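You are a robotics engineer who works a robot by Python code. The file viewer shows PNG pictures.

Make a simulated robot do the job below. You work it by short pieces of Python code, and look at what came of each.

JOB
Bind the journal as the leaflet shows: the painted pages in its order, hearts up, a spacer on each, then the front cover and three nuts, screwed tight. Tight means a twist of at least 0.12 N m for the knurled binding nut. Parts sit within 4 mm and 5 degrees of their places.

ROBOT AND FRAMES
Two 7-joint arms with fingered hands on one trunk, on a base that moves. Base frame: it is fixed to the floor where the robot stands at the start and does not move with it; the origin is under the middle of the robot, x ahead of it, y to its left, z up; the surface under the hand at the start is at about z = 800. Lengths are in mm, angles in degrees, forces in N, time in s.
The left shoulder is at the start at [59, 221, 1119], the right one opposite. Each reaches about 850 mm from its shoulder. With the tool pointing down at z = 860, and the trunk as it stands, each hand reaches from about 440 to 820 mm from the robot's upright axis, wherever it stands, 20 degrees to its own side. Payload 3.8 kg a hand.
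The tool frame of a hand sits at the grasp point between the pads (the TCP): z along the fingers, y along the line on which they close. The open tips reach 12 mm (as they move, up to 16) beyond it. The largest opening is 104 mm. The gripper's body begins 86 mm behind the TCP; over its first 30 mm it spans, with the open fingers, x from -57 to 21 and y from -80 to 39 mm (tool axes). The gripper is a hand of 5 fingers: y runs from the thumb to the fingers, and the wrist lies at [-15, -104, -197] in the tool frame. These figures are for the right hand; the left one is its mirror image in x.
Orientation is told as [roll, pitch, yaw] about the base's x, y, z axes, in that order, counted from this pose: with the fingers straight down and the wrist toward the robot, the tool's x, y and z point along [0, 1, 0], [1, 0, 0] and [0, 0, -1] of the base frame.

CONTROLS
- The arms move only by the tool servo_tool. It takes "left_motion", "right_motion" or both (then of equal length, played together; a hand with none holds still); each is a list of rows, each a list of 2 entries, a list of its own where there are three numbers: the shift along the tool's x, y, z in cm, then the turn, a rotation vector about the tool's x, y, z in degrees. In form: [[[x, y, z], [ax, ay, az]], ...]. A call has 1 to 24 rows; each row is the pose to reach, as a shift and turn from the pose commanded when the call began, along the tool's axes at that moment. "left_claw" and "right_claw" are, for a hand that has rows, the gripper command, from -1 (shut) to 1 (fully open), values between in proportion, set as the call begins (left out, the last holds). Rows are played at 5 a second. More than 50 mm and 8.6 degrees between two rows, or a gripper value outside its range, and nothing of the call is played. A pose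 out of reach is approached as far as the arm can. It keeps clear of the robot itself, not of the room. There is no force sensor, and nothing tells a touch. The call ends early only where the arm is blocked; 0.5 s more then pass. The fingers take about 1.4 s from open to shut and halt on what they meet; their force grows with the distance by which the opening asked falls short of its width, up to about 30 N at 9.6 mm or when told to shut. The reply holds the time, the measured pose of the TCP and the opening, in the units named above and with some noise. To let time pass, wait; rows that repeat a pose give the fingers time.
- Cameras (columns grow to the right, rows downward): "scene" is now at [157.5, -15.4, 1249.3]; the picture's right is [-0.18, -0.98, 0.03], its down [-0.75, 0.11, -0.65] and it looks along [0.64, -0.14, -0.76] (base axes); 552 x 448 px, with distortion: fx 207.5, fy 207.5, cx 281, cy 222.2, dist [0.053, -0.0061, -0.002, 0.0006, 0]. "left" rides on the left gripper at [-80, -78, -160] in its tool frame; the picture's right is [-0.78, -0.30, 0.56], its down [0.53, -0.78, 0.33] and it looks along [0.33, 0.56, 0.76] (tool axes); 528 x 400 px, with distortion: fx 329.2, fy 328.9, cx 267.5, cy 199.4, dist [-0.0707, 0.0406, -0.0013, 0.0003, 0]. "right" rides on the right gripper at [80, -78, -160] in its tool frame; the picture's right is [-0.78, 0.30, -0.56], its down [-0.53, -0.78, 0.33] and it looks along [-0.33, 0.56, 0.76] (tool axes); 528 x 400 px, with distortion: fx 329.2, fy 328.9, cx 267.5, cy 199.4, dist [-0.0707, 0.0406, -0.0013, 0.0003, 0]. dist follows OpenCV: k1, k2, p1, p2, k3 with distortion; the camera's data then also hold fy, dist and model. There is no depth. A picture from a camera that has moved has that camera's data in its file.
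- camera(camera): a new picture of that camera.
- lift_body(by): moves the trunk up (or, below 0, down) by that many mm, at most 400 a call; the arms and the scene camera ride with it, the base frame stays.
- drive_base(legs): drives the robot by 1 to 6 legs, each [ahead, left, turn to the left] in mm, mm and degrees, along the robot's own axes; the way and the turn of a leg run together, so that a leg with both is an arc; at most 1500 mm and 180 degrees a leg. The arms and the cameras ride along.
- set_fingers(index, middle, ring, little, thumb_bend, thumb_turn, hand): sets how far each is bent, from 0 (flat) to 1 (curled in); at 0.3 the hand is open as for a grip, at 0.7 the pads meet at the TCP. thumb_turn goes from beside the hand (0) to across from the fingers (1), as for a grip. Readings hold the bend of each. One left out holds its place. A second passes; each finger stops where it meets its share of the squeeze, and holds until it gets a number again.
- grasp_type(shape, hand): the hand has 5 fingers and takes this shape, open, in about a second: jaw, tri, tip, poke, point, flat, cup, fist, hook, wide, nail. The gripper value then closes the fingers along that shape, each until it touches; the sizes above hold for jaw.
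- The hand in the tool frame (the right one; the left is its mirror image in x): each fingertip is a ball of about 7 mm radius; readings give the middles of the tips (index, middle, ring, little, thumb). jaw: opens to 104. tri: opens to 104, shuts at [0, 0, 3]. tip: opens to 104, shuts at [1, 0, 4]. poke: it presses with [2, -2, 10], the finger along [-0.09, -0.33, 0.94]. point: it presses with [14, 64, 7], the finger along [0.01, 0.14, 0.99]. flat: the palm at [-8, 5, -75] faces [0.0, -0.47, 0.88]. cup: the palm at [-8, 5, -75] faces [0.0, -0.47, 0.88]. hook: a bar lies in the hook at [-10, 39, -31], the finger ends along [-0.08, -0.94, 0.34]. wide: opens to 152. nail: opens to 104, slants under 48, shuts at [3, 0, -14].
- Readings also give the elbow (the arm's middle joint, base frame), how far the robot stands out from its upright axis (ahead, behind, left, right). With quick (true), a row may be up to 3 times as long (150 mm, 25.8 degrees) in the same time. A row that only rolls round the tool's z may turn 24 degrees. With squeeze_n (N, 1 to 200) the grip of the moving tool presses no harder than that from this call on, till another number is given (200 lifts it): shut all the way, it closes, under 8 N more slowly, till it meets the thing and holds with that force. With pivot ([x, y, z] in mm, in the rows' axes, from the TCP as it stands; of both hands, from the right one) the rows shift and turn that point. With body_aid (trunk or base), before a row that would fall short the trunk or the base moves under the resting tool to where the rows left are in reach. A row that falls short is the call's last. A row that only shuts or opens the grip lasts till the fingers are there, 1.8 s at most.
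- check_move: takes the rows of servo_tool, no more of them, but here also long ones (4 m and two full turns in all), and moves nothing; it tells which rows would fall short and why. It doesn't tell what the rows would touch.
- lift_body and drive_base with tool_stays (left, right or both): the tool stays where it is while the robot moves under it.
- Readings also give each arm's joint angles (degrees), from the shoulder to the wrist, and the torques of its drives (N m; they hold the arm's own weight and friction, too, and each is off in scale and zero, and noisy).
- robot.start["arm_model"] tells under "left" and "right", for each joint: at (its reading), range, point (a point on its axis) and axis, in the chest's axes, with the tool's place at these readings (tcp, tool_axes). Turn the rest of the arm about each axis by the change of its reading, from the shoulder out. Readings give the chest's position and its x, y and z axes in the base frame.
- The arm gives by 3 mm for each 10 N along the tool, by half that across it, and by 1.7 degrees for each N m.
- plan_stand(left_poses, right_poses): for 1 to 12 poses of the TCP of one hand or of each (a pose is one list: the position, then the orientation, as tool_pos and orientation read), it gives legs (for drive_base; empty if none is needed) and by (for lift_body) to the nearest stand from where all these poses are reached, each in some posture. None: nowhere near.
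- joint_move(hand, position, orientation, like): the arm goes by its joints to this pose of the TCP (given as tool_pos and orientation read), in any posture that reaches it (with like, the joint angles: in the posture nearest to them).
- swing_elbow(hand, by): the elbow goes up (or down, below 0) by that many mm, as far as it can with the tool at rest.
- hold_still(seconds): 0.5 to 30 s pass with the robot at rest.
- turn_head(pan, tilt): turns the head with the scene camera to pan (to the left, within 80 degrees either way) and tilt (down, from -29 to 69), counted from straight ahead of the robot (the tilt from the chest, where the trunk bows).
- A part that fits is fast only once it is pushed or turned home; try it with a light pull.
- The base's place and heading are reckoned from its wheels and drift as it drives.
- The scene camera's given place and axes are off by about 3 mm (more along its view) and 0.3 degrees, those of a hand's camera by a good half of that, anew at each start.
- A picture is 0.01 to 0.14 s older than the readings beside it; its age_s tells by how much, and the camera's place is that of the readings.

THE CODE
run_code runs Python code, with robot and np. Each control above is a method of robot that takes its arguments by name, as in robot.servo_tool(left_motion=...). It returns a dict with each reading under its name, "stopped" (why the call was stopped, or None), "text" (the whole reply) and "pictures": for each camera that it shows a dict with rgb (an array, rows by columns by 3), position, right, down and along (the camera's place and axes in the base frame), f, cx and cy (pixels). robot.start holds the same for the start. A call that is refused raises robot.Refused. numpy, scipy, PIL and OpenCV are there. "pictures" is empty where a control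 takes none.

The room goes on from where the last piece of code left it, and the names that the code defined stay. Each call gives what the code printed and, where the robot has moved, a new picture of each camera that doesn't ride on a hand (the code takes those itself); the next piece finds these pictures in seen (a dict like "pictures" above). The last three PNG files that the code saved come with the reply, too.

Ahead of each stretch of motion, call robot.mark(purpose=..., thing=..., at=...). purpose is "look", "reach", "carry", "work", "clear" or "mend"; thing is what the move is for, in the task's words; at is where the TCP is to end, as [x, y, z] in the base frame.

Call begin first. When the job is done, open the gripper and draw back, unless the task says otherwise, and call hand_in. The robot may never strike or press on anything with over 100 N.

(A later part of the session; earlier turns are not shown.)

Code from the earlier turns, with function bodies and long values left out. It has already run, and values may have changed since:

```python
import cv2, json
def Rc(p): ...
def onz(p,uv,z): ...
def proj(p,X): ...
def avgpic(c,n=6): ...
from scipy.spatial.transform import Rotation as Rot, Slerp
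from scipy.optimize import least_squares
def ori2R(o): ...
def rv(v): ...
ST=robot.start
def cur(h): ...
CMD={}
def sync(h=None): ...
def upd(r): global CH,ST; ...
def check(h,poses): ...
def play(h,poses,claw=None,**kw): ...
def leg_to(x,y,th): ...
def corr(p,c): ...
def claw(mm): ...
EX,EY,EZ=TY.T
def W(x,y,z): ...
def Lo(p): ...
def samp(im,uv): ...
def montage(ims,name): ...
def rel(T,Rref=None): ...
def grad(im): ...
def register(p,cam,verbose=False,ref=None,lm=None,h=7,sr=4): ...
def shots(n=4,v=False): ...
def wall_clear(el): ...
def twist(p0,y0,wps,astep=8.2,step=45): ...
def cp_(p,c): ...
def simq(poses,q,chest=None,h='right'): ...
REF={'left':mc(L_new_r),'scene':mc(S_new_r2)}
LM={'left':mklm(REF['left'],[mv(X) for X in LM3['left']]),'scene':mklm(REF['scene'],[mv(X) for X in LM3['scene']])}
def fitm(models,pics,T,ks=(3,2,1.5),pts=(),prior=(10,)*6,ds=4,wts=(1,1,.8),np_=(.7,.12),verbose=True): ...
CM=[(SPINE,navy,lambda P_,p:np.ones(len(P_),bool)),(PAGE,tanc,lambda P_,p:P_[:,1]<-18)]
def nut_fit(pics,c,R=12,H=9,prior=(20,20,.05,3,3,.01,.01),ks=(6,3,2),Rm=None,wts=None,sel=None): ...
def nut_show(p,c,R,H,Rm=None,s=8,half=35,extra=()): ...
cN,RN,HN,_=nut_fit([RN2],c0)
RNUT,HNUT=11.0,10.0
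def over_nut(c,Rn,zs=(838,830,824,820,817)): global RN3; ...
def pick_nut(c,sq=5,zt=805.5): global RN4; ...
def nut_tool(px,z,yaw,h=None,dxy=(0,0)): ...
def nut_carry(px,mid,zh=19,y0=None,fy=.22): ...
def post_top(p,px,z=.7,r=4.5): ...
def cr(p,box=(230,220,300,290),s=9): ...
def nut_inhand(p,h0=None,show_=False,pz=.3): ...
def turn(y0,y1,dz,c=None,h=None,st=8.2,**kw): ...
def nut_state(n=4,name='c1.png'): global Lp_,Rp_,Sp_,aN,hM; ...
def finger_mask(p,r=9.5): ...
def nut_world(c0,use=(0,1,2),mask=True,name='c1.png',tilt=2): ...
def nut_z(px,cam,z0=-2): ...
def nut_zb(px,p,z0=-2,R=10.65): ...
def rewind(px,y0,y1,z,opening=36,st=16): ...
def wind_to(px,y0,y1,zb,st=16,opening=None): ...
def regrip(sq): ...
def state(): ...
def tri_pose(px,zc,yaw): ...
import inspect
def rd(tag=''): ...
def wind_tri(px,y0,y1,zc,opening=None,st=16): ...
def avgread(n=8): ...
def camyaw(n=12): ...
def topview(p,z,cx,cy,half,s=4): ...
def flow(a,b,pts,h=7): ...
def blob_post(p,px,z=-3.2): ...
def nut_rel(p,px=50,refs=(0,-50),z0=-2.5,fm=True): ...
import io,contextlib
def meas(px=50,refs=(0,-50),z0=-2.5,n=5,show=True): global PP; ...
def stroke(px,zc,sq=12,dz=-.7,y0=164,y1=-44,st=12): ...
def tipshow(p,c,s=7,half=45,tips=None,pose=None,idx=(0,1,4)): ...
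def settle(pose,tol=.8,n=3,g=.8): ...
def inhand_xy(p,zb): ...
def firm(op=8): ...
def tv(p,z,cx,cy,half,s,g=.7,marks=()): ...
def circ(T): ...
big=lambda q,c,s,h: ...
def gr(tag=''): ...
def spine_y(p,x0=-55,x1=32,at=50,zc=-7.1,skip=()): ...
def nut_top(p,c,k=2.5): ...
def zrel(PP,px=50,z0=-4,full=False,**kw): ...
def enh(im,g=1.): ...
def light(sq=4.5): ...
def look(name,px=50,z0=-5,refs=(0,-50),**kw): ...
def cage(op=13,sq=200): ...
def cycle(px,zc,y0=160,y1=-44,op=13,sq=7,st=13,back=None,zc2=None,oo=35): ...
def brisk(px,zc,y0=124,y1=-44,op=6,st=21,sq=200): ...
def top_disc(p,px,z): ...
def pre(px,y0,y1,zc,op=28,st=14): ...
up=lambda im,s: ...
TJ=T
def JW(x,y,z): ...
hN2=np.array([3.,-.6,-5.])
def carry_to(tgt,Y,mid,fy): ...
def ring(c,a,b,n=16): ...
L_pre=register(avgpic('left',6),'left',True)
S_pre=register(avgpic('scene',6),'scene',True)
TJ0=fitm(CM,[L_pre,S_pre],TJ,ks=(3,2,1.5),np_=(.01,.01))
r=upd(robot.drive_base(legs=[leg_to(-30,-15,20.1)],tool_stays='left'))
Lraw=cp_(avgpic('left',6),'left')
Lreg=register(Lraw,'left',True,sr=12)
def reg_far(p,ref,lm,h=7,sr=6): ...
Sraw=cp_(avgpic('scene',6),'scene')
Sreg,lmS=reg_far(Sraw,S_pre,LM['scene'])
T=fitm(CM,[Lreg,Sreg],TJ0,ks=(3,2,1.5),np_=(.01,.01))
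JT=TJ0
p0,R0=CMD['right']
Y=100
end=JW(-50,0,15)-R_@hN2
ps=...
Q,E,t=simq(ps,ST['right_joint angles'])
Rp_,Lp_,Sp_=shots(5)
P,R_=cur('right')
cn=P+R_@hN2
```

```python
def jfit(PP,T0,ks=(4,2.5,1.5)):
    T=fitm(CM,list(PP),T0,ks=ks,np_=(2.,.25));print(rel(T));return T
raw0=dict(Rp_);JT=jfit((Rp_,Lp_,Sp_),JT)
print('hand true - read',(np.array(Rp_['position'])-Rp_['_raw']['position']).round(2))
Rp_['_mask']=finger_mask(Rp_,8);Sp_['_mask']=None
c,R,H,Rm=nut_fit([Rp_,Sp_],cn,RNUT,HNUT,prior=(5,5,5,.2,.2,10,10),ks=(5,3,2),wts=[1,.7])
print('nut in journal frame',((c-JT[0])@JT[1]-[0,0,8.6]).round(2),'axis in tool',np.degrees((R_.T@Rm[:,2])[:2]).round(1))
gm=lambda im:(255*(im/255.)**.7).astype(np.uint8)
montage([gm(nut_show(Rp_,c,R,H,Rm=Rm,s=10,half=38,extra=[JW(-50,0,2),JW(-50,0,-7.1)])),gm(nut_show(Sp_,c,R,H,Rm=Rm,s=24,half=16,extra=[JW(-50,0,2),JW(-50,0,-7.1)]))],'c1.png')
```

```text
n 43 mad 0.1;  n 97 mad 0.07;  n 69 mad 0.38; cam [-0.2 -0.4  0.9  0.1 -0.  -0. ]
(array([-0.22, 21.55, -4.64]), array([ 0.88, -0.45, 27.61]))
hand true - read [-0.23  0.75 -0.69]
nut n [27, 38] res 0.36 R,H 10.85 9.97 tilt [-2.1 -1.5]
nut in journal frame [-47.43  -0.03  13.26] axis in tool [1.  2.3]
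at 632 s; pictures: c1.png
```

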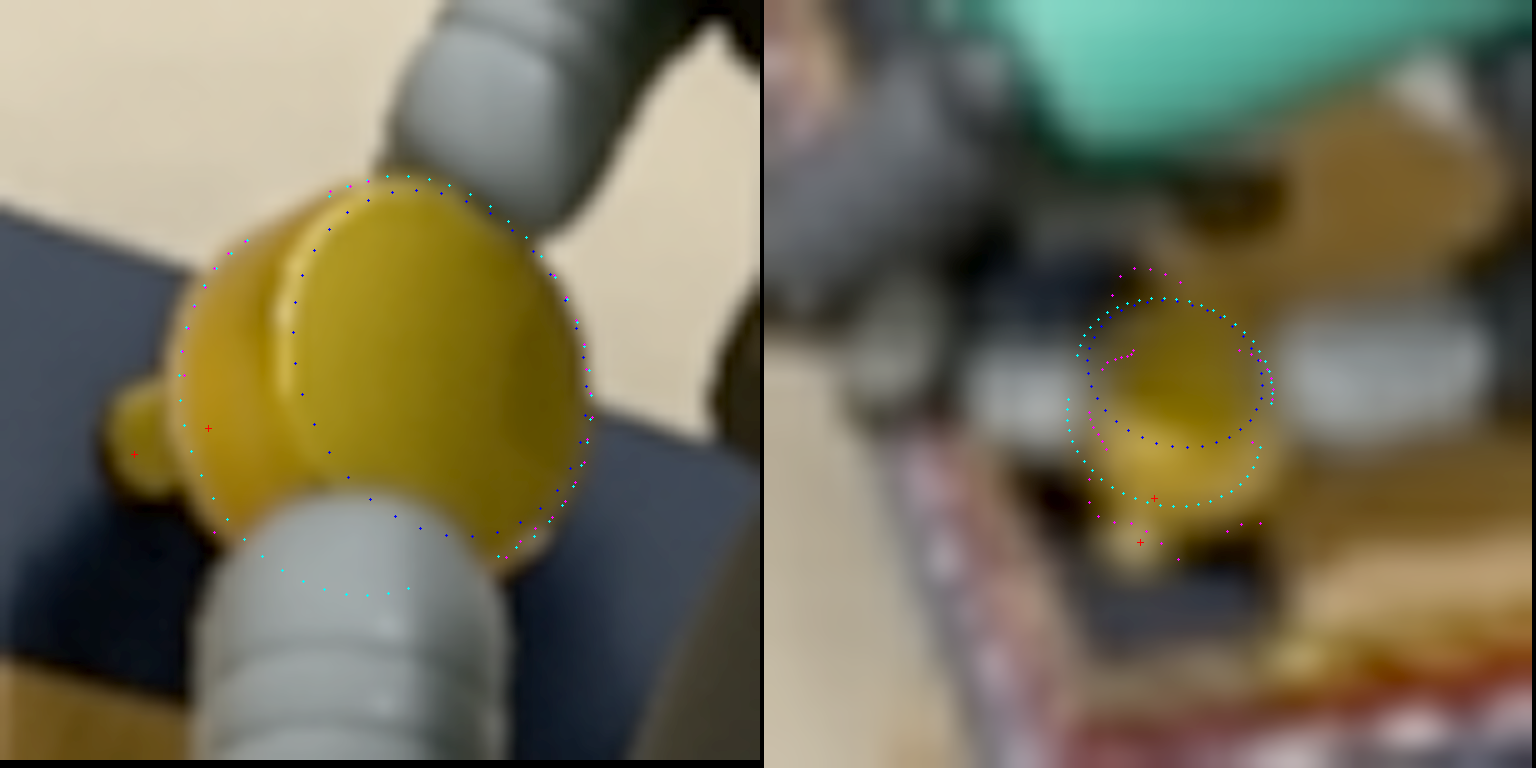

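```python
u0,v0=(proj(Rp_,np.array(c)+EZ*H/2)-38).astype(int)
f_=lambda a:np.array(a,float)/10-.5+[u0,v0]
sil=f_([(232,552),(200,520),(178,470),(167,410),(167,360),(181,305),(206,268),(245,238),(290,208),(330,188),(370,175),(410,172),(450,183),(545,248),(570,290),(587,350),(593,410),(585,470),(564,525),(530,560),(505,574)])
top=f_([(345,212),(316,246),(301,290),(298,340),(306,400),(330,458)])
from scipy.spatial import ConvexHull
def nut_pts(c,Rm,R=11,H=10,r=1.1):
    th=np.linspace(0,2*np.pi,120,endpoint=False);pr=[(R-r+r*np.cos(a),H-r+r*np.sin(a)) for a in np.linspace(0,np.pi/2,4)]+[(R-r+r*np.cos(a),r-r*np.sin(a)) for a in np.linspace(0,np.pi/2,4)]
    return np.concatenate([c+np.c_[a*np.cos(th),a*np.sin(th),th*0+z]@Rm.T for a,z in pr])
def sd(P2,q):
    eq=ConvexHull(P2).equations;return (q@eq[:,:2].T+eq[:,2]).max(1)
def fit_pts(p,c,sil,top,pz=3):
    P,R_=cur('right');th=np.linspace(0,2*np.pi,120,endpoint=False)
    def f(x):
        Rm=rv(R_@[x[3],x[4],0]);cc=c+R_@x[:3]
        return np.r_[sd(proj(p,nut_pts(cc,Rm)),sil)/.3,sd(proj(p,cc+np.c_[(9.7+x[5])*np.cos(th),(9.7+x[5])*np.sin(th),th*0+10]@Rm.T),top)/.4,x[2]/pz,x[5]/.3]
    s=least_squares(f,np.zeros(6));x=s.x;print(x.round(2),np.abs(s.fun).mean().round(2));return c+R_@x[:3],rv(R_@[x[3],x[4],0])
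for pz in (.3,3):
    c3,Rm3=fit_pts(Rp_,c,sil,top,pz)
    Pt=P+np.array(Rp_['position'])-Rp_['_raw']['position']
    print('tool',((c3-Pt)@R_).round(2),'centre',((c3+Rm3[:,2]*5-Pt)@R_).round(2),'journal',((c3-JT[0])@JT[1]-[0,0,8.6]).round(2))
Rp_['_n']=Sp_['_n']=None
montage([gm(nut_show(Rp_,c3,11,10,Rm=Rm3,s=10,half=38,extra=[JW(-50,0,2),JW(-50,0,-7.1)])),gm(nut_show(Sp_,c3,11,10,Rm=Rm3,s=24,half=16,extra=[JW(-50,0,2),JW(-50,0,-7.1)]))],'c1.png')
```

```text
[ 1.31 -1.44 -1.66  0.81 -0.97 -0.63] 2.02
tool [ 4.04 -2.45 -6.56] centre [  4.12  -2.38 -11.56] journal [-49.01  -1.13  14.95]
[ 3.89 -4.32 -6.6   3.88  1.26 -0.39] 0.79
tool [  6.63  -5.33 -11.49] centre [  6.51  -4.99 -16.48] journal [-52.11  -3.31  19.94]
at 632 s; pictures: c1.png
```

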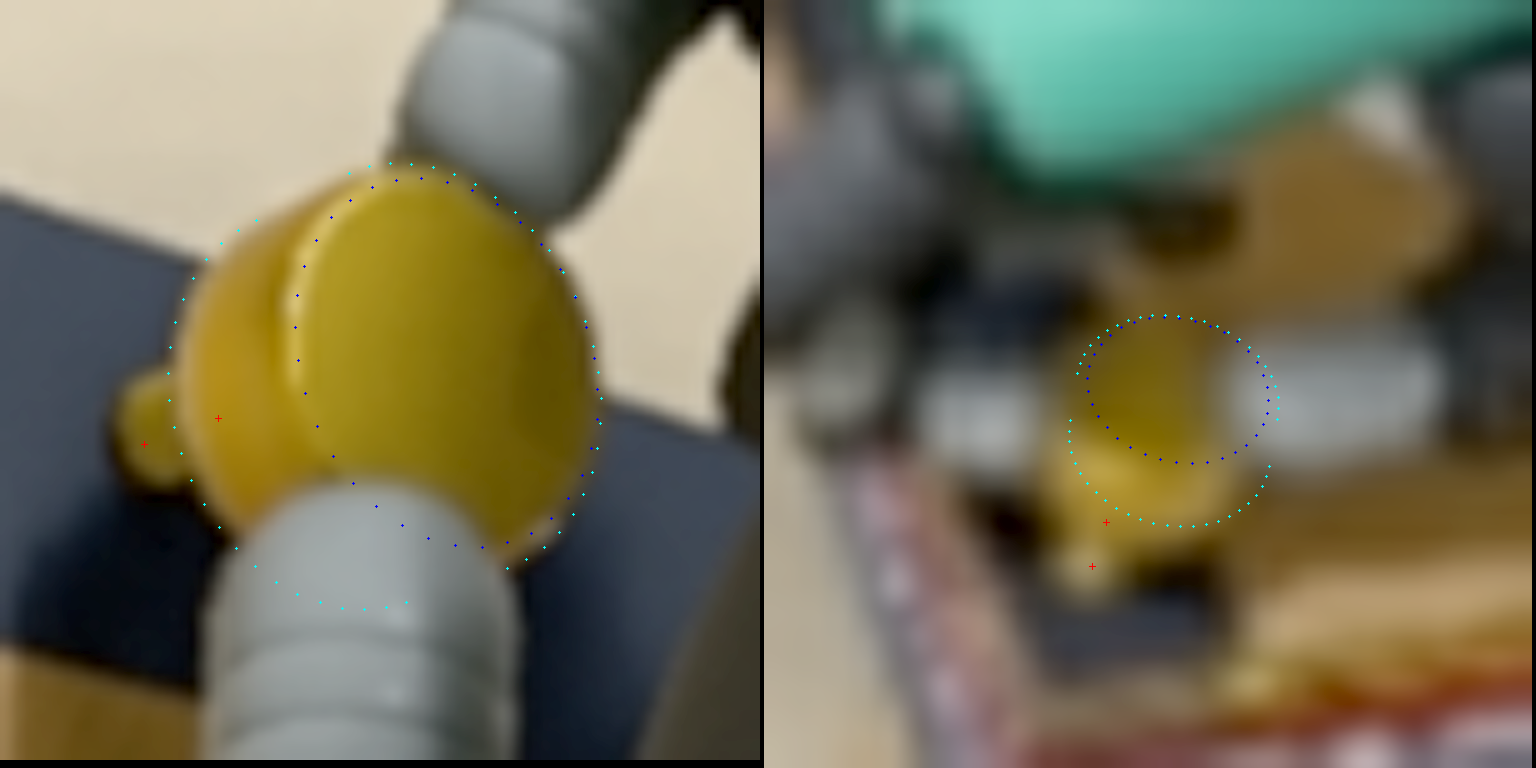

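```python
hN2=np.array([3.8,-2.1,-6.3]);OFF=np.array([-.2,.7,-.7])
def aim(px,z,yaw,h=None):
    R_=ori2R([0,0,yaw]);return (JW(px,0,z)-OFF-R_@(hN2 if h is None else h),R_)
p0,R0=CMD['right'];c0=p0+R0@hN2+OFF;c1=JW(-50,0,7.5)
ps=[(c0+(c1-c0)*f-OFF-ori2R([0,0,100-40*f])@hN2,ori2R([0,0,100-40*f])) for f in np.linspace(0,1,6)[1:]]
play('right',ps);rd()
def Jl(c): return (np.array(c)-JT[0])@JT[1]-[0,0,8.6]
def nutlook(px,h=None,name='c1.png',fit=True,n=5):
    global Rp_,Lp_,Sp_,JT,OFF,cN,RmN
    Rp_,Lp_,Sp_=shots(n);JT=jfit((Rp_,Lp_,Sp_),JT);P,R_=cur('right');OFF=np.array(Rp_['position'])-Rp_['_raw']['position']
    cN=P+OFF+R_@(hN2 if h is None else h);RmN=np.eye(3);print('off',OFF.round(2),'nut by hand',Jl(cN).round(2))
    if fit:
        Rp_['_mask']=finger_mask(Rp_,8);Lp_['_mask']=finger_mask(Lp_,8)
        cN,R,H,RmN=nut_fit([Rp_,Lp_],cN,RNUT,HNUT,prior=(4,4,4,.2,.1,3,3),ks=(4,2.5,1.5));print('nut by fit',Jl(cN).round(2),'in tool',((cN-P-OFF)@R_).round(2))
    ex=[JW(px,0,2),JW(px,0,-7.1)]
    montage([gm(nut_show(Rp_,cN,11,10,Rm=RmN,s=7,half=40,extra=ex)),gm(nut_show(Lp_,cN,11,10,Rm=RmN,s=12,half=23,extra=ex)),gm(nut_show(Sp_,cN,11,10,Rm=RmN,s=18,half=15,extra=ex))],name)
nutlook(-50)
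```

```text
t 633.2 [-39.3  -1.8   4.8] d [-0.7 -0.4  0.5] [0.1, -0.1, 59.9] 14.4 [3.5, 14.1, -13.2] [-9.5, -1.8, -58.1] [3.0, -16.8, -14.1] [0.46, 0.61, 0.12]
  n 32 mad 0.45;  n 95 mad 0.06;  n 30 mad 1.37; cam [ 0.1  1.1  2.  -0.  -0.  -0.1]
(array([-0.23, 21.51, -4.74]), array([ 1.02, -0.61, 27.62]))
off [ 1.28 -0.45 -1.86] nut by hand [-48.18  -1.55   6.09]
nut n [23, 31] res 0.26 R,H 10.78 10.0 tilt [ 0.8 -3.6]
nut by fit [-47.07  -1.47   7.9 ] in tool [ 3.2  -1.2  -8.12]
at 633 s; pictures: scene, c1.png
```

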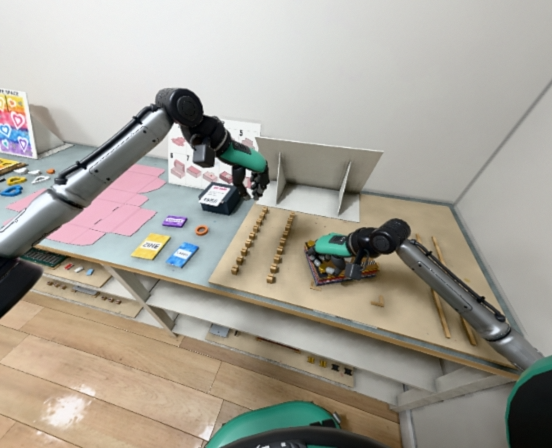

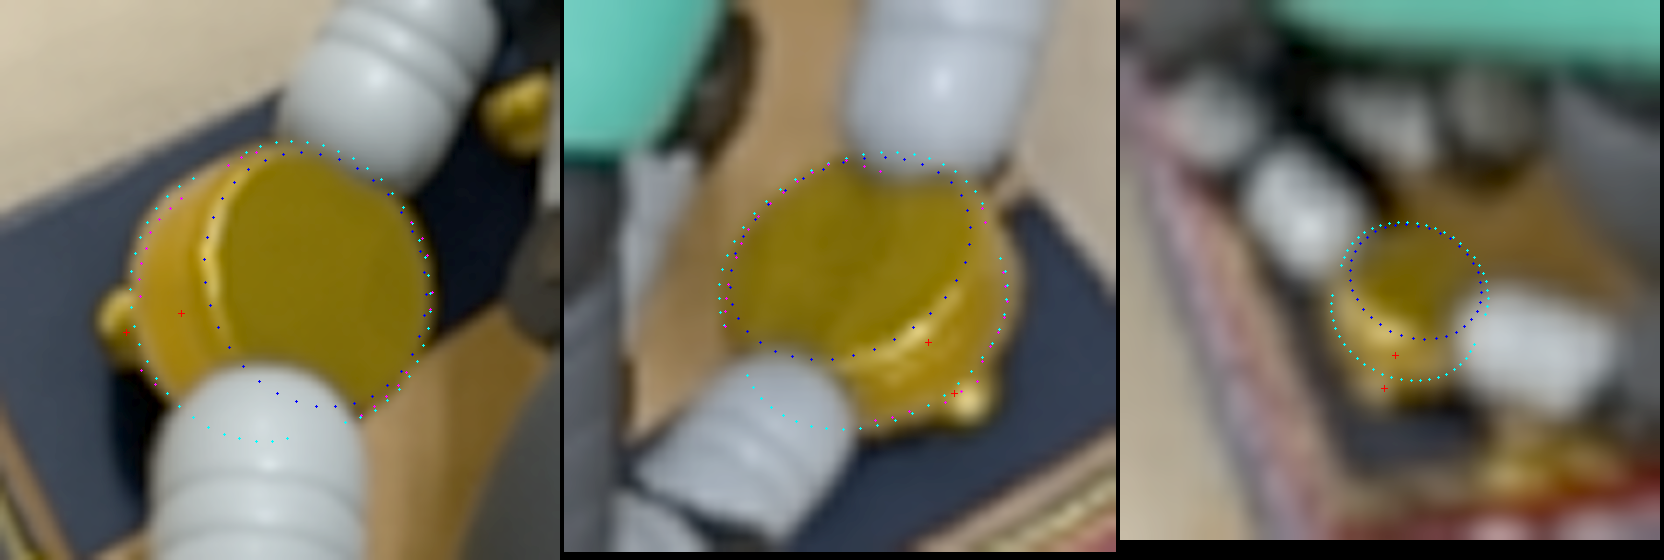

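```python
def jtop(p,z,cx,cy,half,s=10,g=.7):
    gg=np.arange(-half,half,1/s);X,Y=np.meshgrid(gg,gg)
    Pw=JW(cx,cy,z)+(-Y.ravel()[:,None])*JT[1][:,0]+(-X.ravel()[:,None])*JT[1][:,1]
    uv=proj(p,Pw).reshape(X.shape+(2,)).astype(np.float32);im=(255*(cv2.remap(p['rgb'],uv[...,0],uv[...,1],cv2.INTER_CUBIC)/255.)**g).astype(np.uint8).copy()
    q=lambda x,y:(int(round((half-(y-cy))*s)),int(round((half-(x-cx))*s)))
    for y in (12.6,-14.4):
        for x in range(-65,66,2): cv2.circle(im,q(x,y),1,(0,255,255),-1)
    for y in np.arange(-60,13,2.): cv2.circle(im,q(-65,y),1,(0,255,255),-1);cv2.circle(im,q(65,y),1,(0,255,255),-1)
    for x in (-50,0,50): cv2.circle(im,q(x,0),int(3.5*s),(255,0,0),1)
    return im
raw=dict(Rp_);raw.update(Rp_['_raw'])
montage([jtop(Rp_,-7.1,-28,0,42,s=9),jtop(Lp_,-7.1,-28,0,42,s=9)],'c1.png')
```

```text
at 633 s; pictures: c1.png
```

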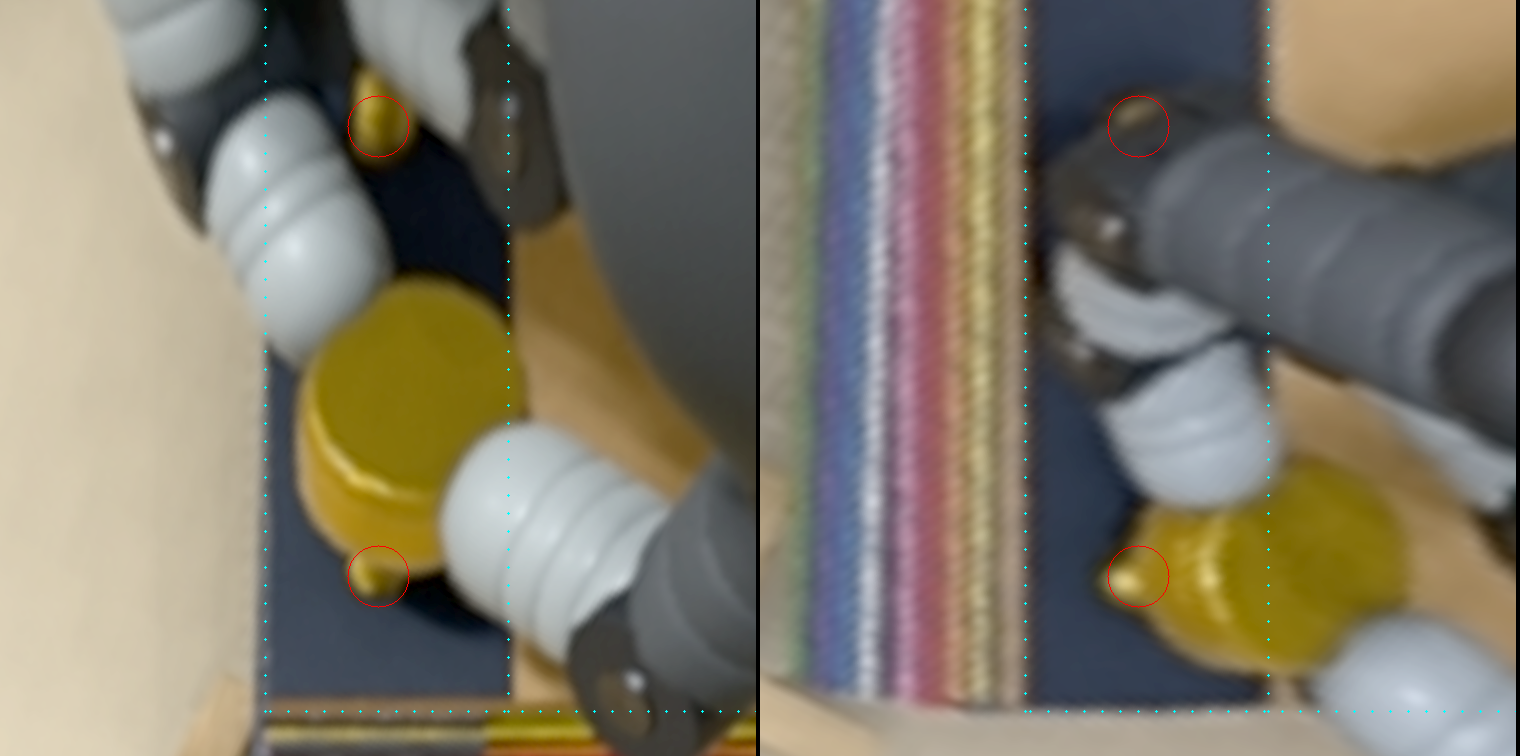

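```python
def tri2(offR,offL,px):
    A=[];b=[]
    for p,o in ((Rp_,offR),(Lp_,offL)):
        C=Jl(p['position'])-[px,0,-7.1];X=np.r_[o,0];d=(C-X)/C[2]
        A+=[[1,0,-d[0]],[0,1,-d[1]]];b+=list(o);print(C.round(0))
    s=np.linalg.lstsq(np.array(A),np.array(b),rcond=None)[0];print('nut top rel. post foot',s.round(2),'res',(np.array(A)@s-b).round(2));return s
def circfit(pts):
    P=np.array(pts,float);s=least_squares(lambda x:np.hypot(*(P-x[:2]).T)-x[2],np.r_[P.mean(0),100]);return s.x
cR=circfit([(385,285),(420,278),(460,285),(500,315),(520,350),(527,390),(315,410),(335,455),(385,492)]);cL=circfit([(1300,458),(1350,468),(1390,502),(1408,550),(1404,595),(1212,530),(1210,575),(1222,615)]);print(cR,cL)
s=tri2([(572-cR[1])/9,(378-cR[0])/9],[(580-cL[1])/9,(1132-cL[0])/9],-50)
```

```text
[419.37 387.22 108.4 ] [1308.27  560.04  101.04]
[-101.   15.  169.]
[ 19. 231. 345.]
nut top rel. post foot [ 3.31 -1.9  24.17] res [ 0.12 -0.15 -0.12  0.15]
at 633 s; pictures: none, as the robot has not moved
```

```python
hN2=np.array([3.2,-1.2,-7.6])
def jmove(d,n=2):
    p0,R_=CMD['right'];dd=JT[1]@np.array(d,float);play('right',[(p0+dd*(i+1)/n,R_) for i in range(n)]);rd()
def nuttri(px,post=None):
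    """top centre of the nut in the journal frame, from the outline in the left and hand cameras"""
    montage([jtop(Rp_,-7.1,px+10,-5,30,s=12),jtop(Lp_,-7.1,px+10,-5,30,s=12)],'c2.png')
jmove([-3.0,1.7,-3.3]);nutlook(-50);nuttri(-50)
```

```text
t 634.1 [-42.1  -0.9   2. ] d [-1.4 -1.2 -0. ] [0.1, -0.1, 59.9] 14.4 [3.5, 14.1, -13.2] [-9.5, -1.8, -58.1] [3.0, -16.8, -14.1] [0.47, 0.68, 0.13]
  n 15 mad 0.03;  n 98 mad 0.05;  n 24 mad 1.05; cam [ 0.  -0.7  0.6  0.1 -0.  -0.1]
(array([-0.  , 21.07, -5.34]), array([ 0.96, -0.7 , 27.69]))
off [ 0.33  0.82 -0.21] nut by hand [-49.47   2.75   6.86]
nut n [29, 33] res 0.17 R,H 10.73 9.98 tilt [-1.3 -1.4]
nut by fit [-50.65   1.93   5.69] in tool [ 3.25 -2.62 -6.4 ]
at 634 s; pictures: scene, c1.png, c2.png
```

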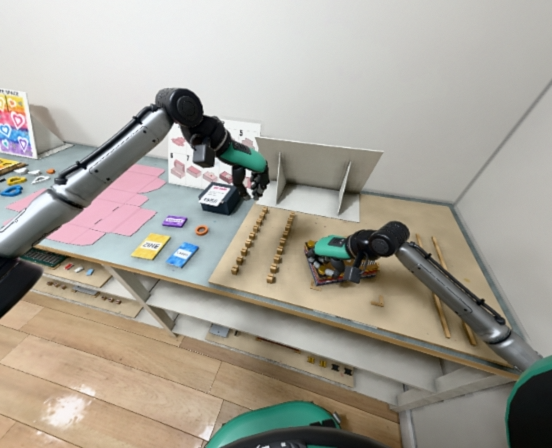

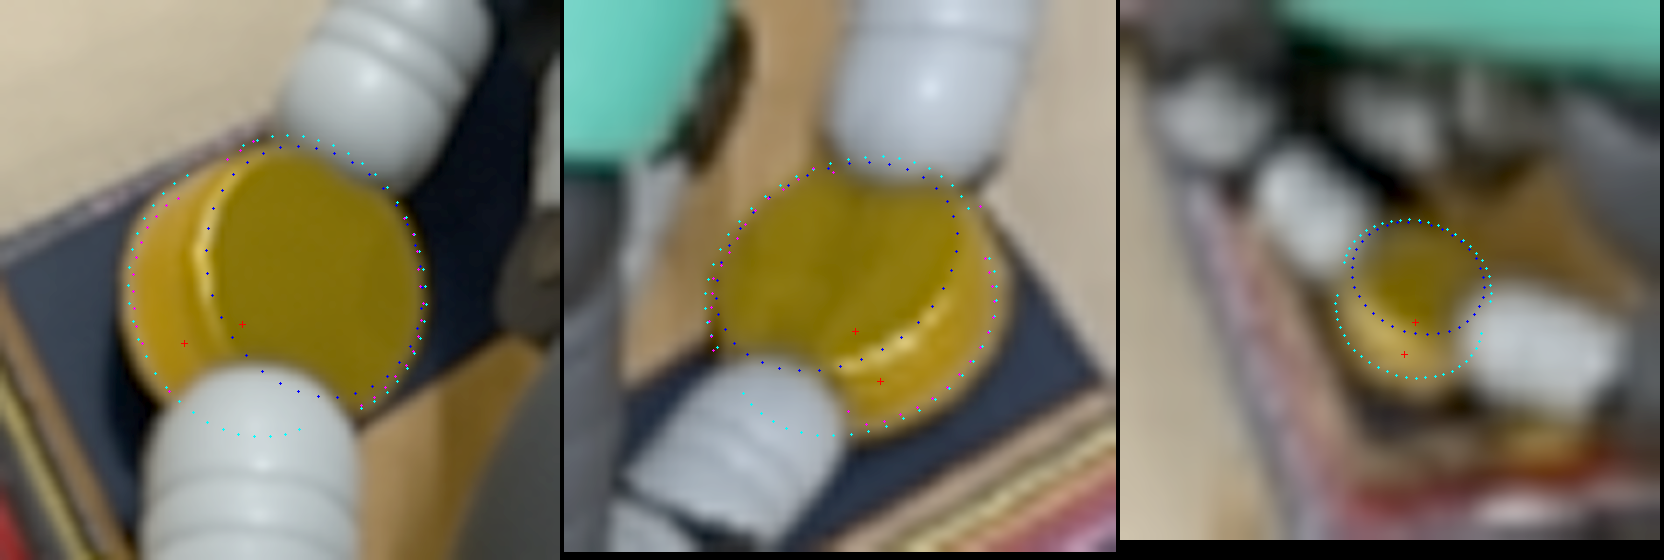

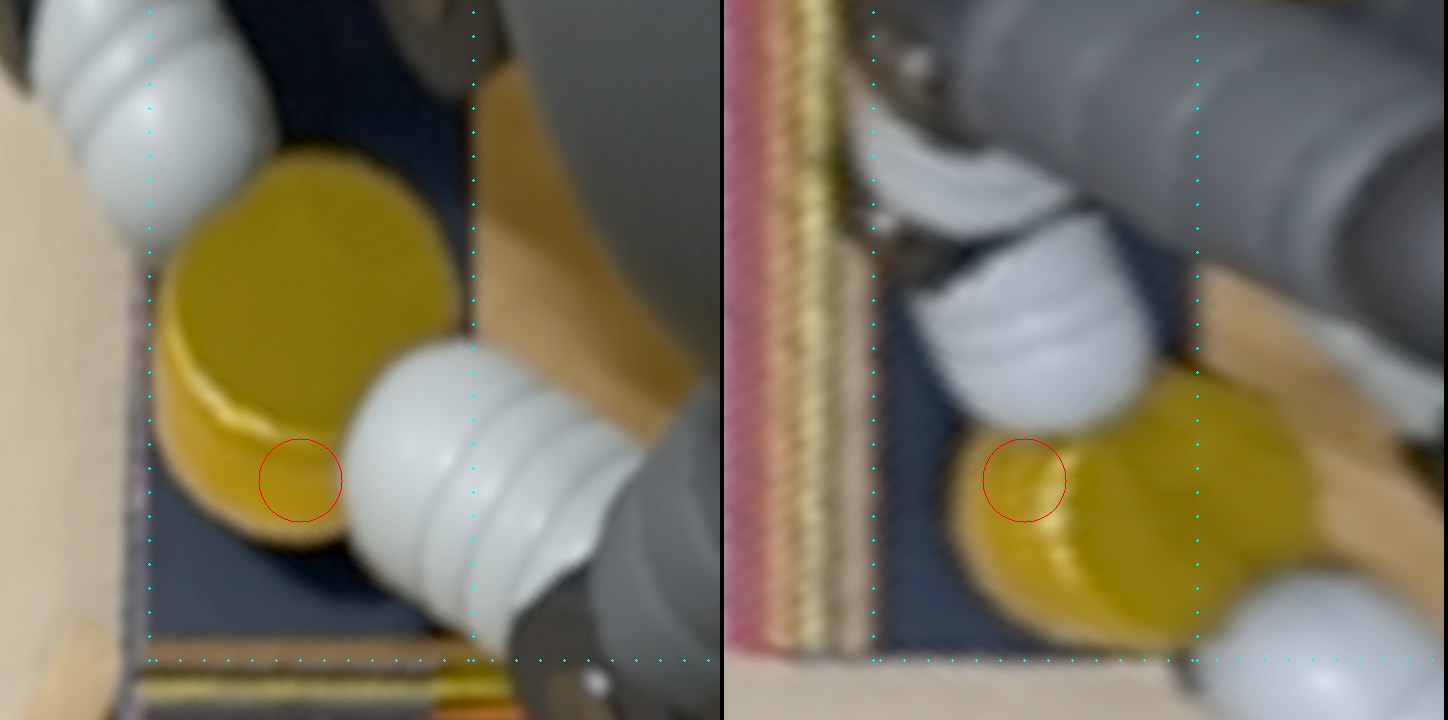

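```python
cR=circfit([(280,153),(320,148),(370,160),(420,198),(450,250),(460,300),(176,345),(195,385),(235,420)]);cL=circfit([(1180,370),(1240,385),(1290,425),(1317,485),(1312,545),(1052,470),(1050,505),(1066,570)]);print(cR,cL)
s=tri2([(470-cR[1])/12,(294.4-cR[0])/12],[(486-cL[1])/12,(1014.4-cL[0])/12],-50)
```

```text
[312.28 295.46 146.47] [1183.27  505.36  134.39]
[-104.   19.  167.]
[ 20. 231. 346.]
nut top rel. post foot [-0.38  0.92 21.05] res [ 0.08 -0.11 -0.08  0.11]
at 634 s; pictures: none, as the robot has not moved
```

```python
p0,R_=CMD['right'];d=JT[1]@np.array([.3,-.8,0]);dn=-JT[1][:,2]
play('right',[(p0+d+dn*z_,R_) for z_ in (1,3,5,7)]);rd();print(ST['right_joint torques'])
nutlook(-50);nuttri(-50)
```

```text
t 635.0 [-42.   -2.8  -2.9] d [-0.7  0.2 -2.1] [0.1, -0.2, 59.9] 14.5 [3.5, 14.1, -13.2] [-9.5, -1.8, -58.1] [3.0, -16.8, -14.1] [0.25, 0.37, 0.11]
[5.21, 5.76, 4.84, 4.49, 0.25, 0.37, 0.11]
  n 18 mad 0.14;  n 96 mad 0.05;  n 26 mad 1.02; cam [ 0.4 -0.6  1.   0.1 -0.  -0.2]
(array([-0.81, 20.57, -5.43]), array([ 0.92, -0.64, 27.98]))
off [ 0.87  0.85 -0.37] nut by hand [-48.94   1.1    1.86]
nut n [29, 36] res 0.2 R,H 10.68 10.0 tilt [-0.8 -3.4]
nut by fit [-49.87   0.79  -0.54] in tool [ 3.51 -2.09 -5.18]
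at 635 s; pictures: scene, c1.png, c2.png
```

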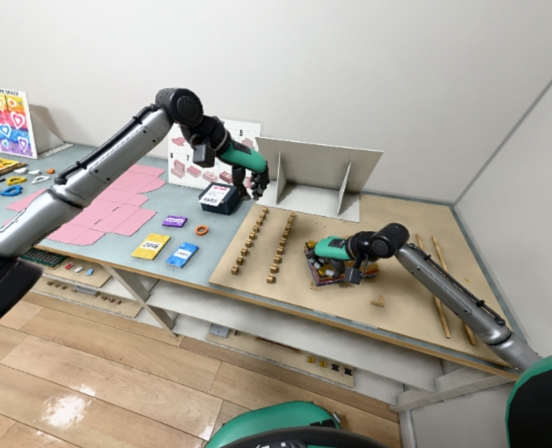

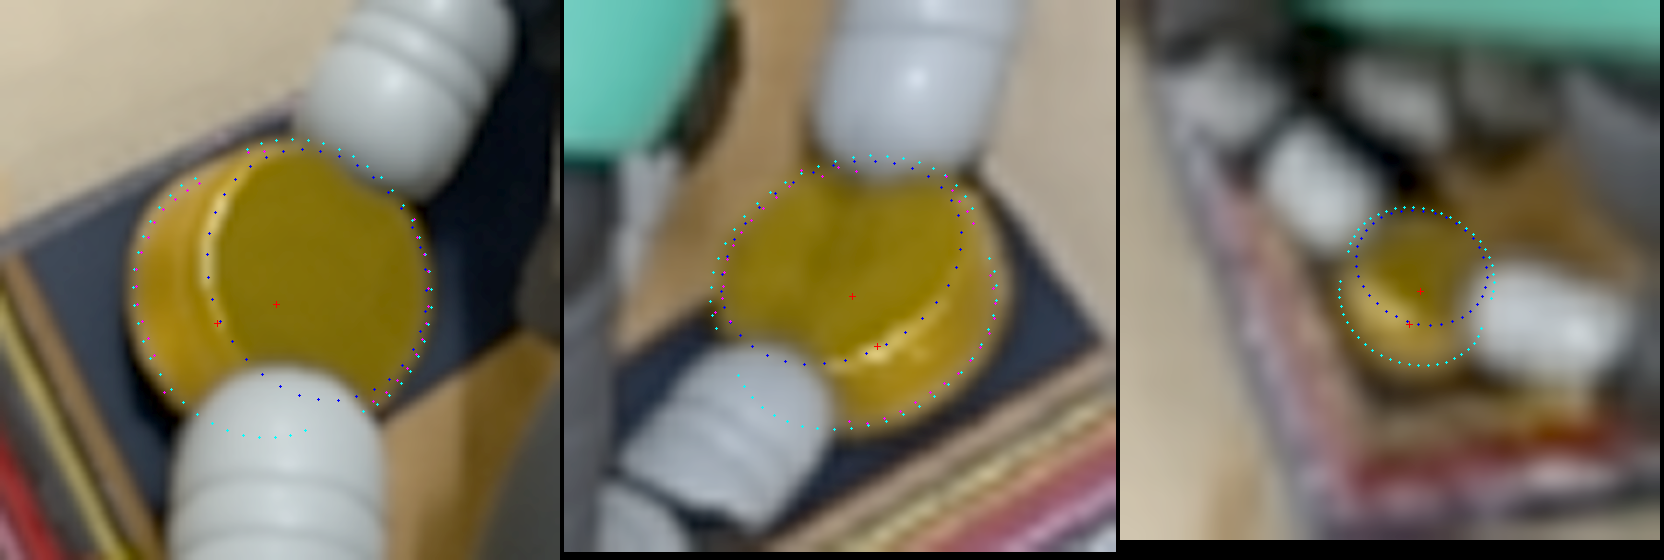

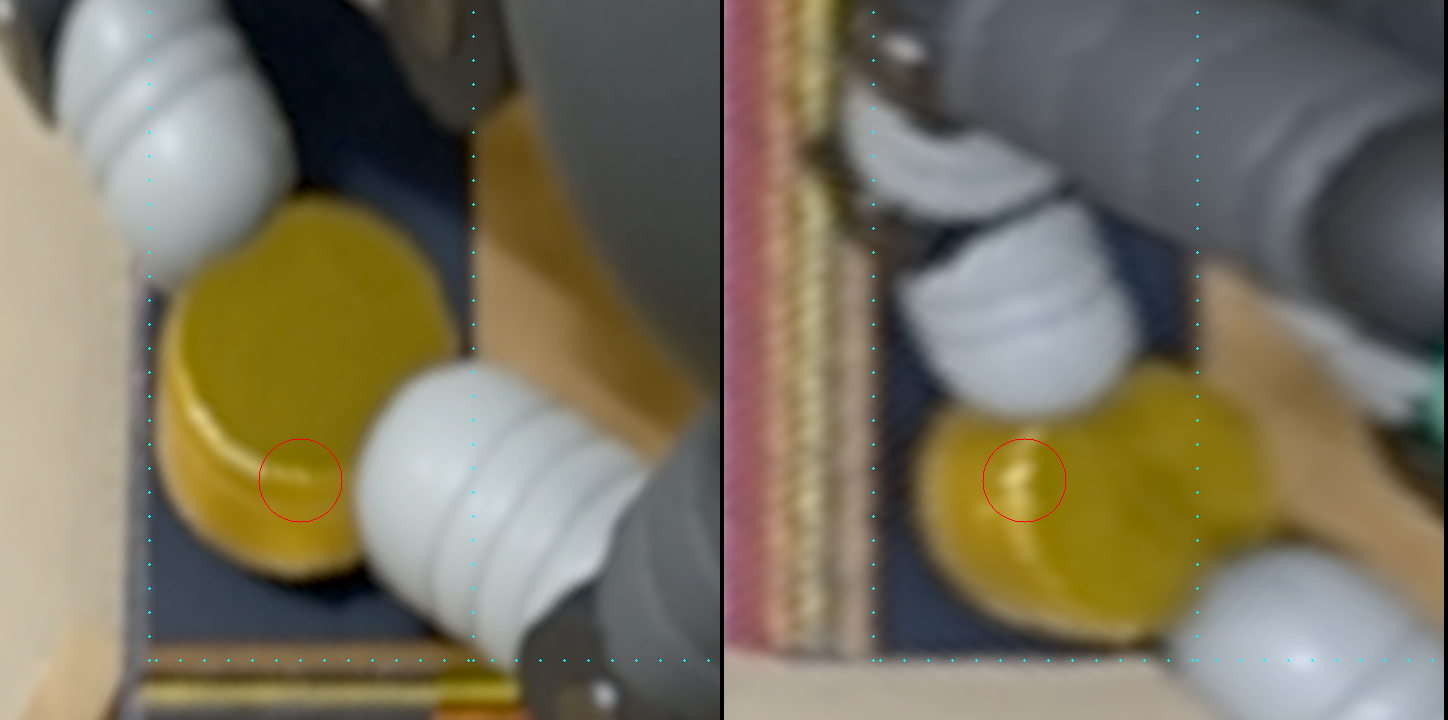

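```python
robot.mark(purpose="work",thing="the knurled binding nut on the near post",at=list(JW(-50,0,-5)))
hN=np.array([3.2,-1.3,-5.5]);P,R_=cur('right');CN=(P+CMD['right'][0])/2+R_@hN;CN[2]=CMD['right'][0][2]+5.5
def ng(tag=''):
    T=ST['right_fingertips'];print(tag,'t',ST['time'],'c',(cur('right')[0]+cur('right')[1]@hN-CN).round(1),'open',ST['right_opening'],T[0],T[4],ST['right_joint torques'],'wall %d'%wall_clear(np.array(ST['right_elbow'])))
def nroll(y0,y1,c,st=12,hold=0,**kw):
    p0,R0=CMD['right'];c0=p0+R0@hN;n=int(np.ceil(abs(y1-y0)/st));ps=[(p0,R0)]*hold
    for i,y in enumerate(np.linspace(y0,y1,n+1)[1:]):
        R_=ori2R([0,0,y]);ps.append((c0+(c-c0)*(i+1)/n-R_@hN,R_))
    Q,E,t=simq(ps,ST['right_joint angles']);assert min(wall_clear(e) for e in E)>30,t
    t2=check('right',ps);assert 'every' in t2,t2
    return play('right',ps,**kw)
nroll(60,-44,CN);ng('end');Q1=shots(3)
montage([gm(up(Q1[0]['rgb'][190:330,190:340],4)),gm(up(Q1[1]['rgb'][40:180,350:500],4))],'c1.png')
```

```text
end t 637.2 c [1.  1.5 1.2] open 15.3 [3.5, 14.1, -13.2] [3.0, -16.8, -14.1] [5.83, 0.0, 1.81, 5.07, -0.59, 0.28, 0.23] wall 248
at 637 s; pictures: scene, c1.png
```

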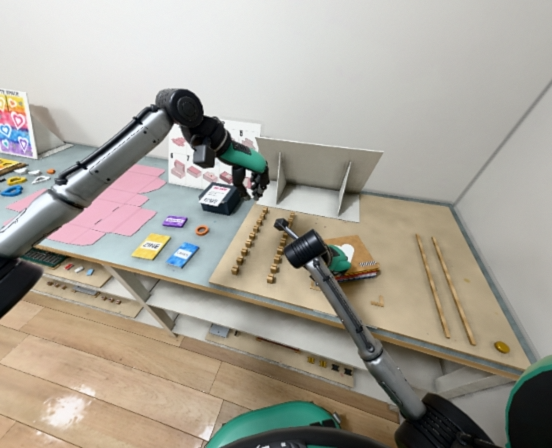

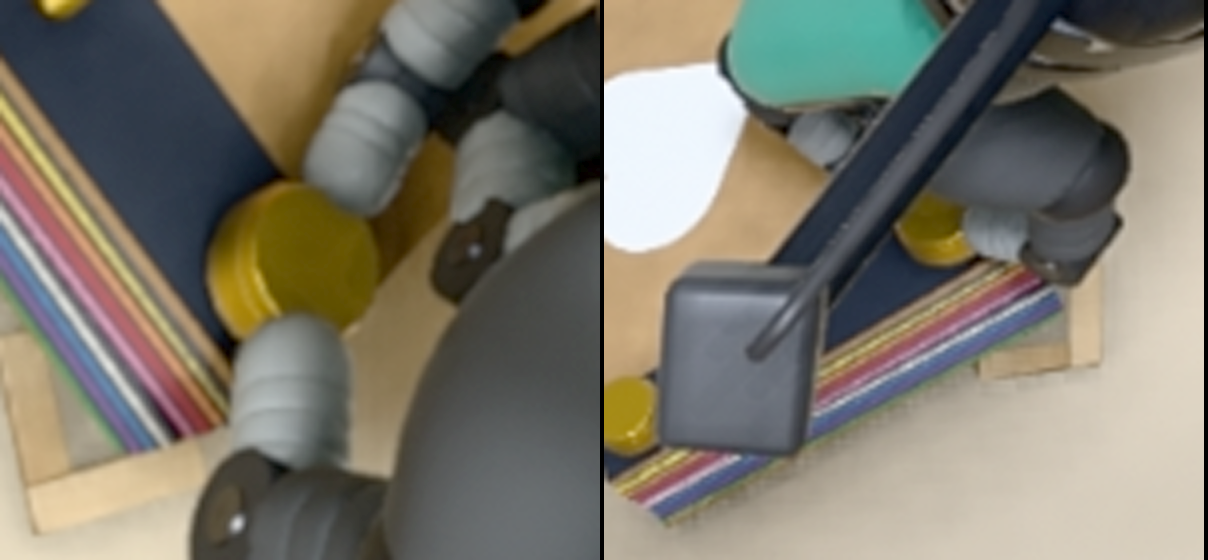

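```python
def jspine(p,px,x0,x1):
    xs=np.arange(x0,x1,1.);ys=np.arange(-19,-9.5,.1);out=[];im=p['rgb'].astype(float)
    for x in xs:
        uv=proj(p,np.array([JW(x,y,-7.1) for y in ys]))
        if uv.min()<2 or uv[:,0].max()>im.shape[1]-3 or uv[:,1].max()>im.shape[0]-3: continue
        s=samp(im,uv);v=s[:,0];A=np.median(s[:18],0);B=np.median(s[-18:],0)
        if A[0]-B[0]<35 or v[:18].std()>9 or v[-18:].std()>5 or A[0]<1.25*A[2] or A[2]<.25*A[0] or B[2]<B[0]: continue
        out.append((x,ys[0]+.1*np.clip((v-B[0])/(A[0]-B[0]),0,1).sum()))
    out=np.array(out);s=least_squares(lambda a:np.r_[a[0]+a[1]*(out[:,0]-px)-out[:,1],a[1]*10],[-14.4,0],loss='cauchy',f_scale=.1);return s.x[0],len(out)
NH=[]
def nheight(px,h0,name,n=8,show=True):
    global Rp_,Lp_,Sp_,JT
    Rp_,Lp_,Sp_=shots(n)
    with contextlib.redirect_stdout(io.StringIO()): JT=fitm(CM,[Lp_,Sp_],JT,ks=(5,3,2,1.5),np_=(.01,.01))
    d=[];v=[];xs=[];cs=[]
    for p in (Rp_,Lp_):
        y,ns=jspine(p,px,max(-62,px-25),min(62,px+45));p['_mask']=None
        with contextlib.redirect_stdout(io.StringIO()): c=nut_fit([p],JW(px,0,h0-7.1),RNUT,HNUT,prior=(5,5,.01,.02,.02,.01,.01),ks=(5,3,1.5),Rm=JT[1]@rv([0,0,0]))[0]
        cs.append(c);c=Jl(c);w=c+[0,0,5]-Jl(p['position']);v.append(-w[1]/w[2]);d.append(c[1]-y-(c[2]-h0+7.1)*v[-1]);xs.append((round(y,2),ns,c.round(1).tolist(),len(p['_n'][0])))
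    dz=(d[0]-d[1])/(v[0]-v[1]);print(name,'gap %.2f'%(h0+dz),'y %.2f'%(d[0]-v[0]*dz),xs,'journal',rel(JT));NH.append((name,(Rp_,Lp_,Sp_),JT,h0+dz))
    if show: montage([gm(nut_show(Rp_,cs[0],11,10,s=7,half=40)),gm(nut_show(Lp_,cs[1],11,10,s=12,half=23))],'c1.png')
    return h0+dz
nroll(-44,60,CN+EZ*1,st=15,hold=1,claw=claw(34),squeeze_n=200);ng('open')
nheight(-50,6,'b1')
```

```text
open t 640.1 c [ 0.4 -1.2  1.1] open 35.0 [1.9, 24.2, -14.0] [1.1, -25.1, -14.8] [5.53, 6.57, 6.94, 4.84, 0.41, 0.65, 0.11] wall 70
Traceback (most recent call last):
  File "code278", line 24, in <module>
    nheight(-50,6,'b1')
    ~~~~~~~^^^^^^^^^^^^
  File "code278", line 17, in nheight
    y,ns=jspine(p,px,max(-62,px-25),min(62,px+45));p['_mask']=None
         ~~~~~~^^^^^^^^^^^^^^^^^^^^^^^^^^^^^^^^^^^
  File "code278", line 9, in jspine
    out=np.array(out);s=least_squares(lambda a:np.r_[a[0]+a[1]*(out[:,0]-px)-out[:,1],a[1]*10],[-14.4,0],loss='cauchy',f_scale=.1);return s.x[0],len(out)
                        ~~~~~~~~~~~~~^^^^^^^^^^^^^^^^^^^^^^^^^^^^^^^^^^^^^^^^^^^^^^^^^^^^^^^^^^^^^^^^^^^^^^^^^^^^^^^^^^^^^^^^^^^^^
  File "code278", line 9, in <lambda>
    out=np.array(out);s=least_squares(lambda a:np.r_[a[0]+a[1]*(out[:,0]-px)-out[:,1],a[1]*10],[-14.4,0],loss='cauchy',f_scale=.1);return s.x[0],len(out)
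                                                                ~~~^^^^^
IndexError: too many indices for array: array is 1-dimensional, but 2 were indexed
at 640 s; pictures: scene
```

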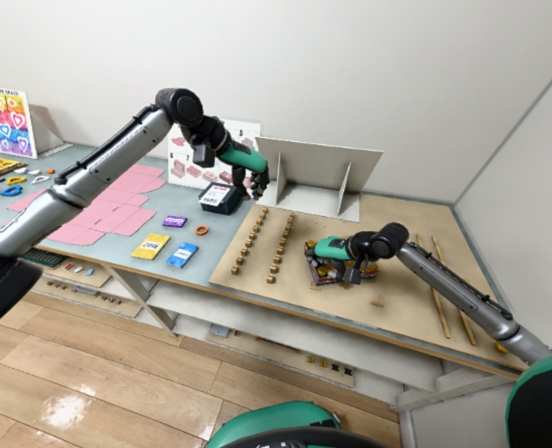

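```python
print(rel(JT));montage([jtop(Rp_,-7.1,-28,0,42,s=9),jtop(Lp_,-7.1,-28,0,42,s=9)],'c1.png')
for p in (Rp_,Lp_):
    for x in (-55,-40,-30): print(samp(p['rgb'].astype(float),proj(p,np.array([JW(x,y,-7.1) for y in (-19,-17,-12,-10)]))).round(0).tolist())
```

```text
(array([ 0.52, 20.99, -6.03]), array([ 0.91, -0.78, 27.09]))
[[187.0, 200.0, 203.0], [186.0, 198.0, 200.0], [38.0, 41.0, 41.0], [1.0, 1.0, 1.0]]
[[99.0, 72.0, 31.0], [106.0, 78.0, 36.0], [66.0, 48.0, 11.0], [91.0, 72.0, 3.0]]
[[62.0, 41.0, 5.0], [67.0, 45.0, 8.0], [20.0, 27.0, 38.0], [26.0, 30.0, 33.0]]
[[105.0, 81.0, 18.0], [104.0, 81.0, 6.0], [103.0, 81.0, 2.0], [103.0, 81.0, 1.0]]
[[64.0, 50.0, 27.0], [82.0, 62.0, 31.0], [53.0, 41.0, 13.0], [62.0, 49.0, 15.0]]
[[48.0, 53.0, 58.0], [54.0, 57.0, 61.0], [20.0, 25.0, 33.0], [13.0, 20.0, 32.0]]
at 640 s; pictures: c1.png
```

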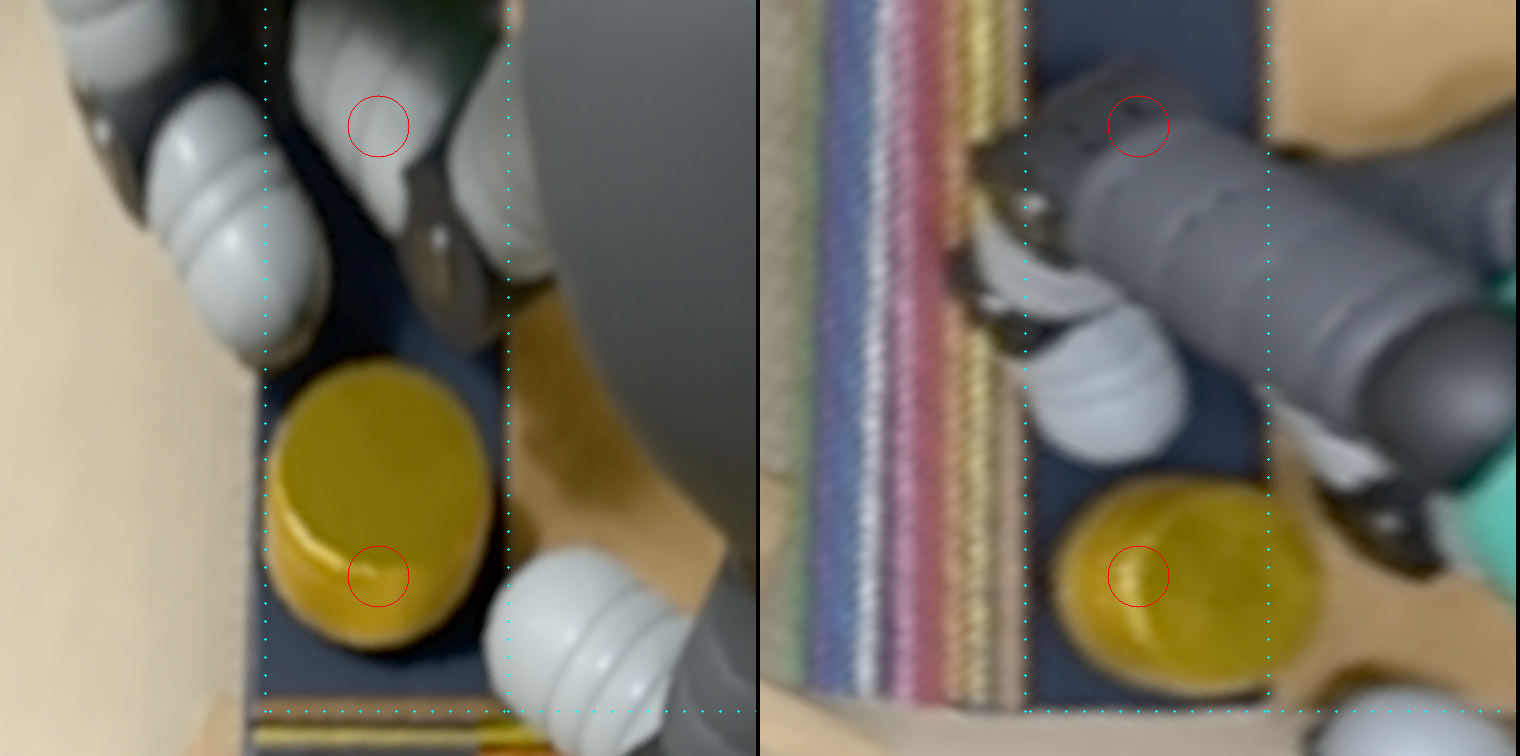

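```python
def jedge(p,kind,rng_,pos,sgn):
    im=p['rgb'].astype(float);out=[];s=np.arange(-4.5,4.01,.1)
    for a in rng_:
        Pw=np.array([JW(pos+sgn*k,a,-7.1) if kind=='x' else JW(a,pos+sgn*k,-7.1) for k in s]);uv=proj(p,Pw)
        if uv.min()<2 or uv[:,0].max()>im.shape[1]-3 or uv[:,1].max()>im.shape[0]-3: continue
        c=samp(im,uv);B=np.median(c[:12],0)
        if not(B[2]>B[0]+5 and B[0]<80 and c[:12,0].std()<5): continue
        g=np.gradient(c[:,0]);k=np.nonzero(c[:,0]>B[0]+25)[0]
        if len(k)==0 or k[0]<12 or k[0]>len(s)-14: continue
        j=k[0]-6+np.argmax(g[k[0]-6:k[0]+10]);w=np.maximum(g[j-8:j+9]-.4*g[j],0)
        if len(w)<17 or c[min(j+10,len(s)-1),0]<c[min(j+10,len(s)-1),2]-15: continue
        out.append(pos+sgn*(w*s[j-8:j+9]).sum()/w.sum())
    return (float(np.median(out)),len(out)) if len(out)>2 else (np.nan,0)
def nheight(px,h0,name,n=8,show=True,new=True):
    global Rp_,Lp_,Sp_,JT
    if new: Rp_,Lp_,Sp_=shots(n)
    with contextlib.redirect_stdout(io.StringIO()): JT=fitm(CM,[Lp_,Sp_],JT,ks=(5,3,2,1.5),np_=(.01,.01))
    D=[];V=[];cs=[];info=[]
    for p in (Rp_,Lp_):
        y,ny=jedge(p,'y',np.arange(max(-63,px-14),px+14,1.),12.6,1);x,nx=jedge(p,'x',np.arange(-11,10,1.),-65,-1);p['_mask']=None
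        with contextlib.redirect_stdout(io.StringIO()): c=nut_fit([p],JW(px,0,h0-7.1),RNUT,HNUT,prior=(5,5,.01,.02,.02,.01,.01),ks=(5,3,1.5),Rm=JT[1].copy())[0]
        cs.append(c);c=Jl(c);w=c+[0,0,5]-Jl(p['position']);v=-w[:2]/w[2];V.append(v);D.append(c[:2]+(c[2]-h0+7.1)*v-[x+65,y-12.6]);info.append((round(x,1),nx,round(y,1),ny,len(p['_n'][0])))
    dz=(D[0]-D[1])/(V[0]-V[1]);h=h0+np.nanmean(dz);print(name,'gap %.2f'%h,(h0+dz).round(2),'xy',(D[0]-V[0]*(h-h0)).round(2),info,'journal',rel(JT));NH.append((name,(Rp_,Lp_,Sp_),JT,h))
    if show: montage([gm(nut_show(Rp_,cs[0],11,10,s=7,half=40)),gm(nut_show(Lp_,cs[1],11,10,s=12,half=23))],'c1.png')
    return h
nheight(-50,5,'b1',new=False)
```

```text
b1 gap 3.76 [4.39 3.13] xy [-49.66  -1.31] [(-63.6, 21, 14.6, 7, 46), (-65.1, 5, 12.8, 13, 50)] journal (array([ 0.52, 20.99, -6.03]), array([ 0.91, -0.79, 27.09]))
at 640 s; pictures: c1.png
```

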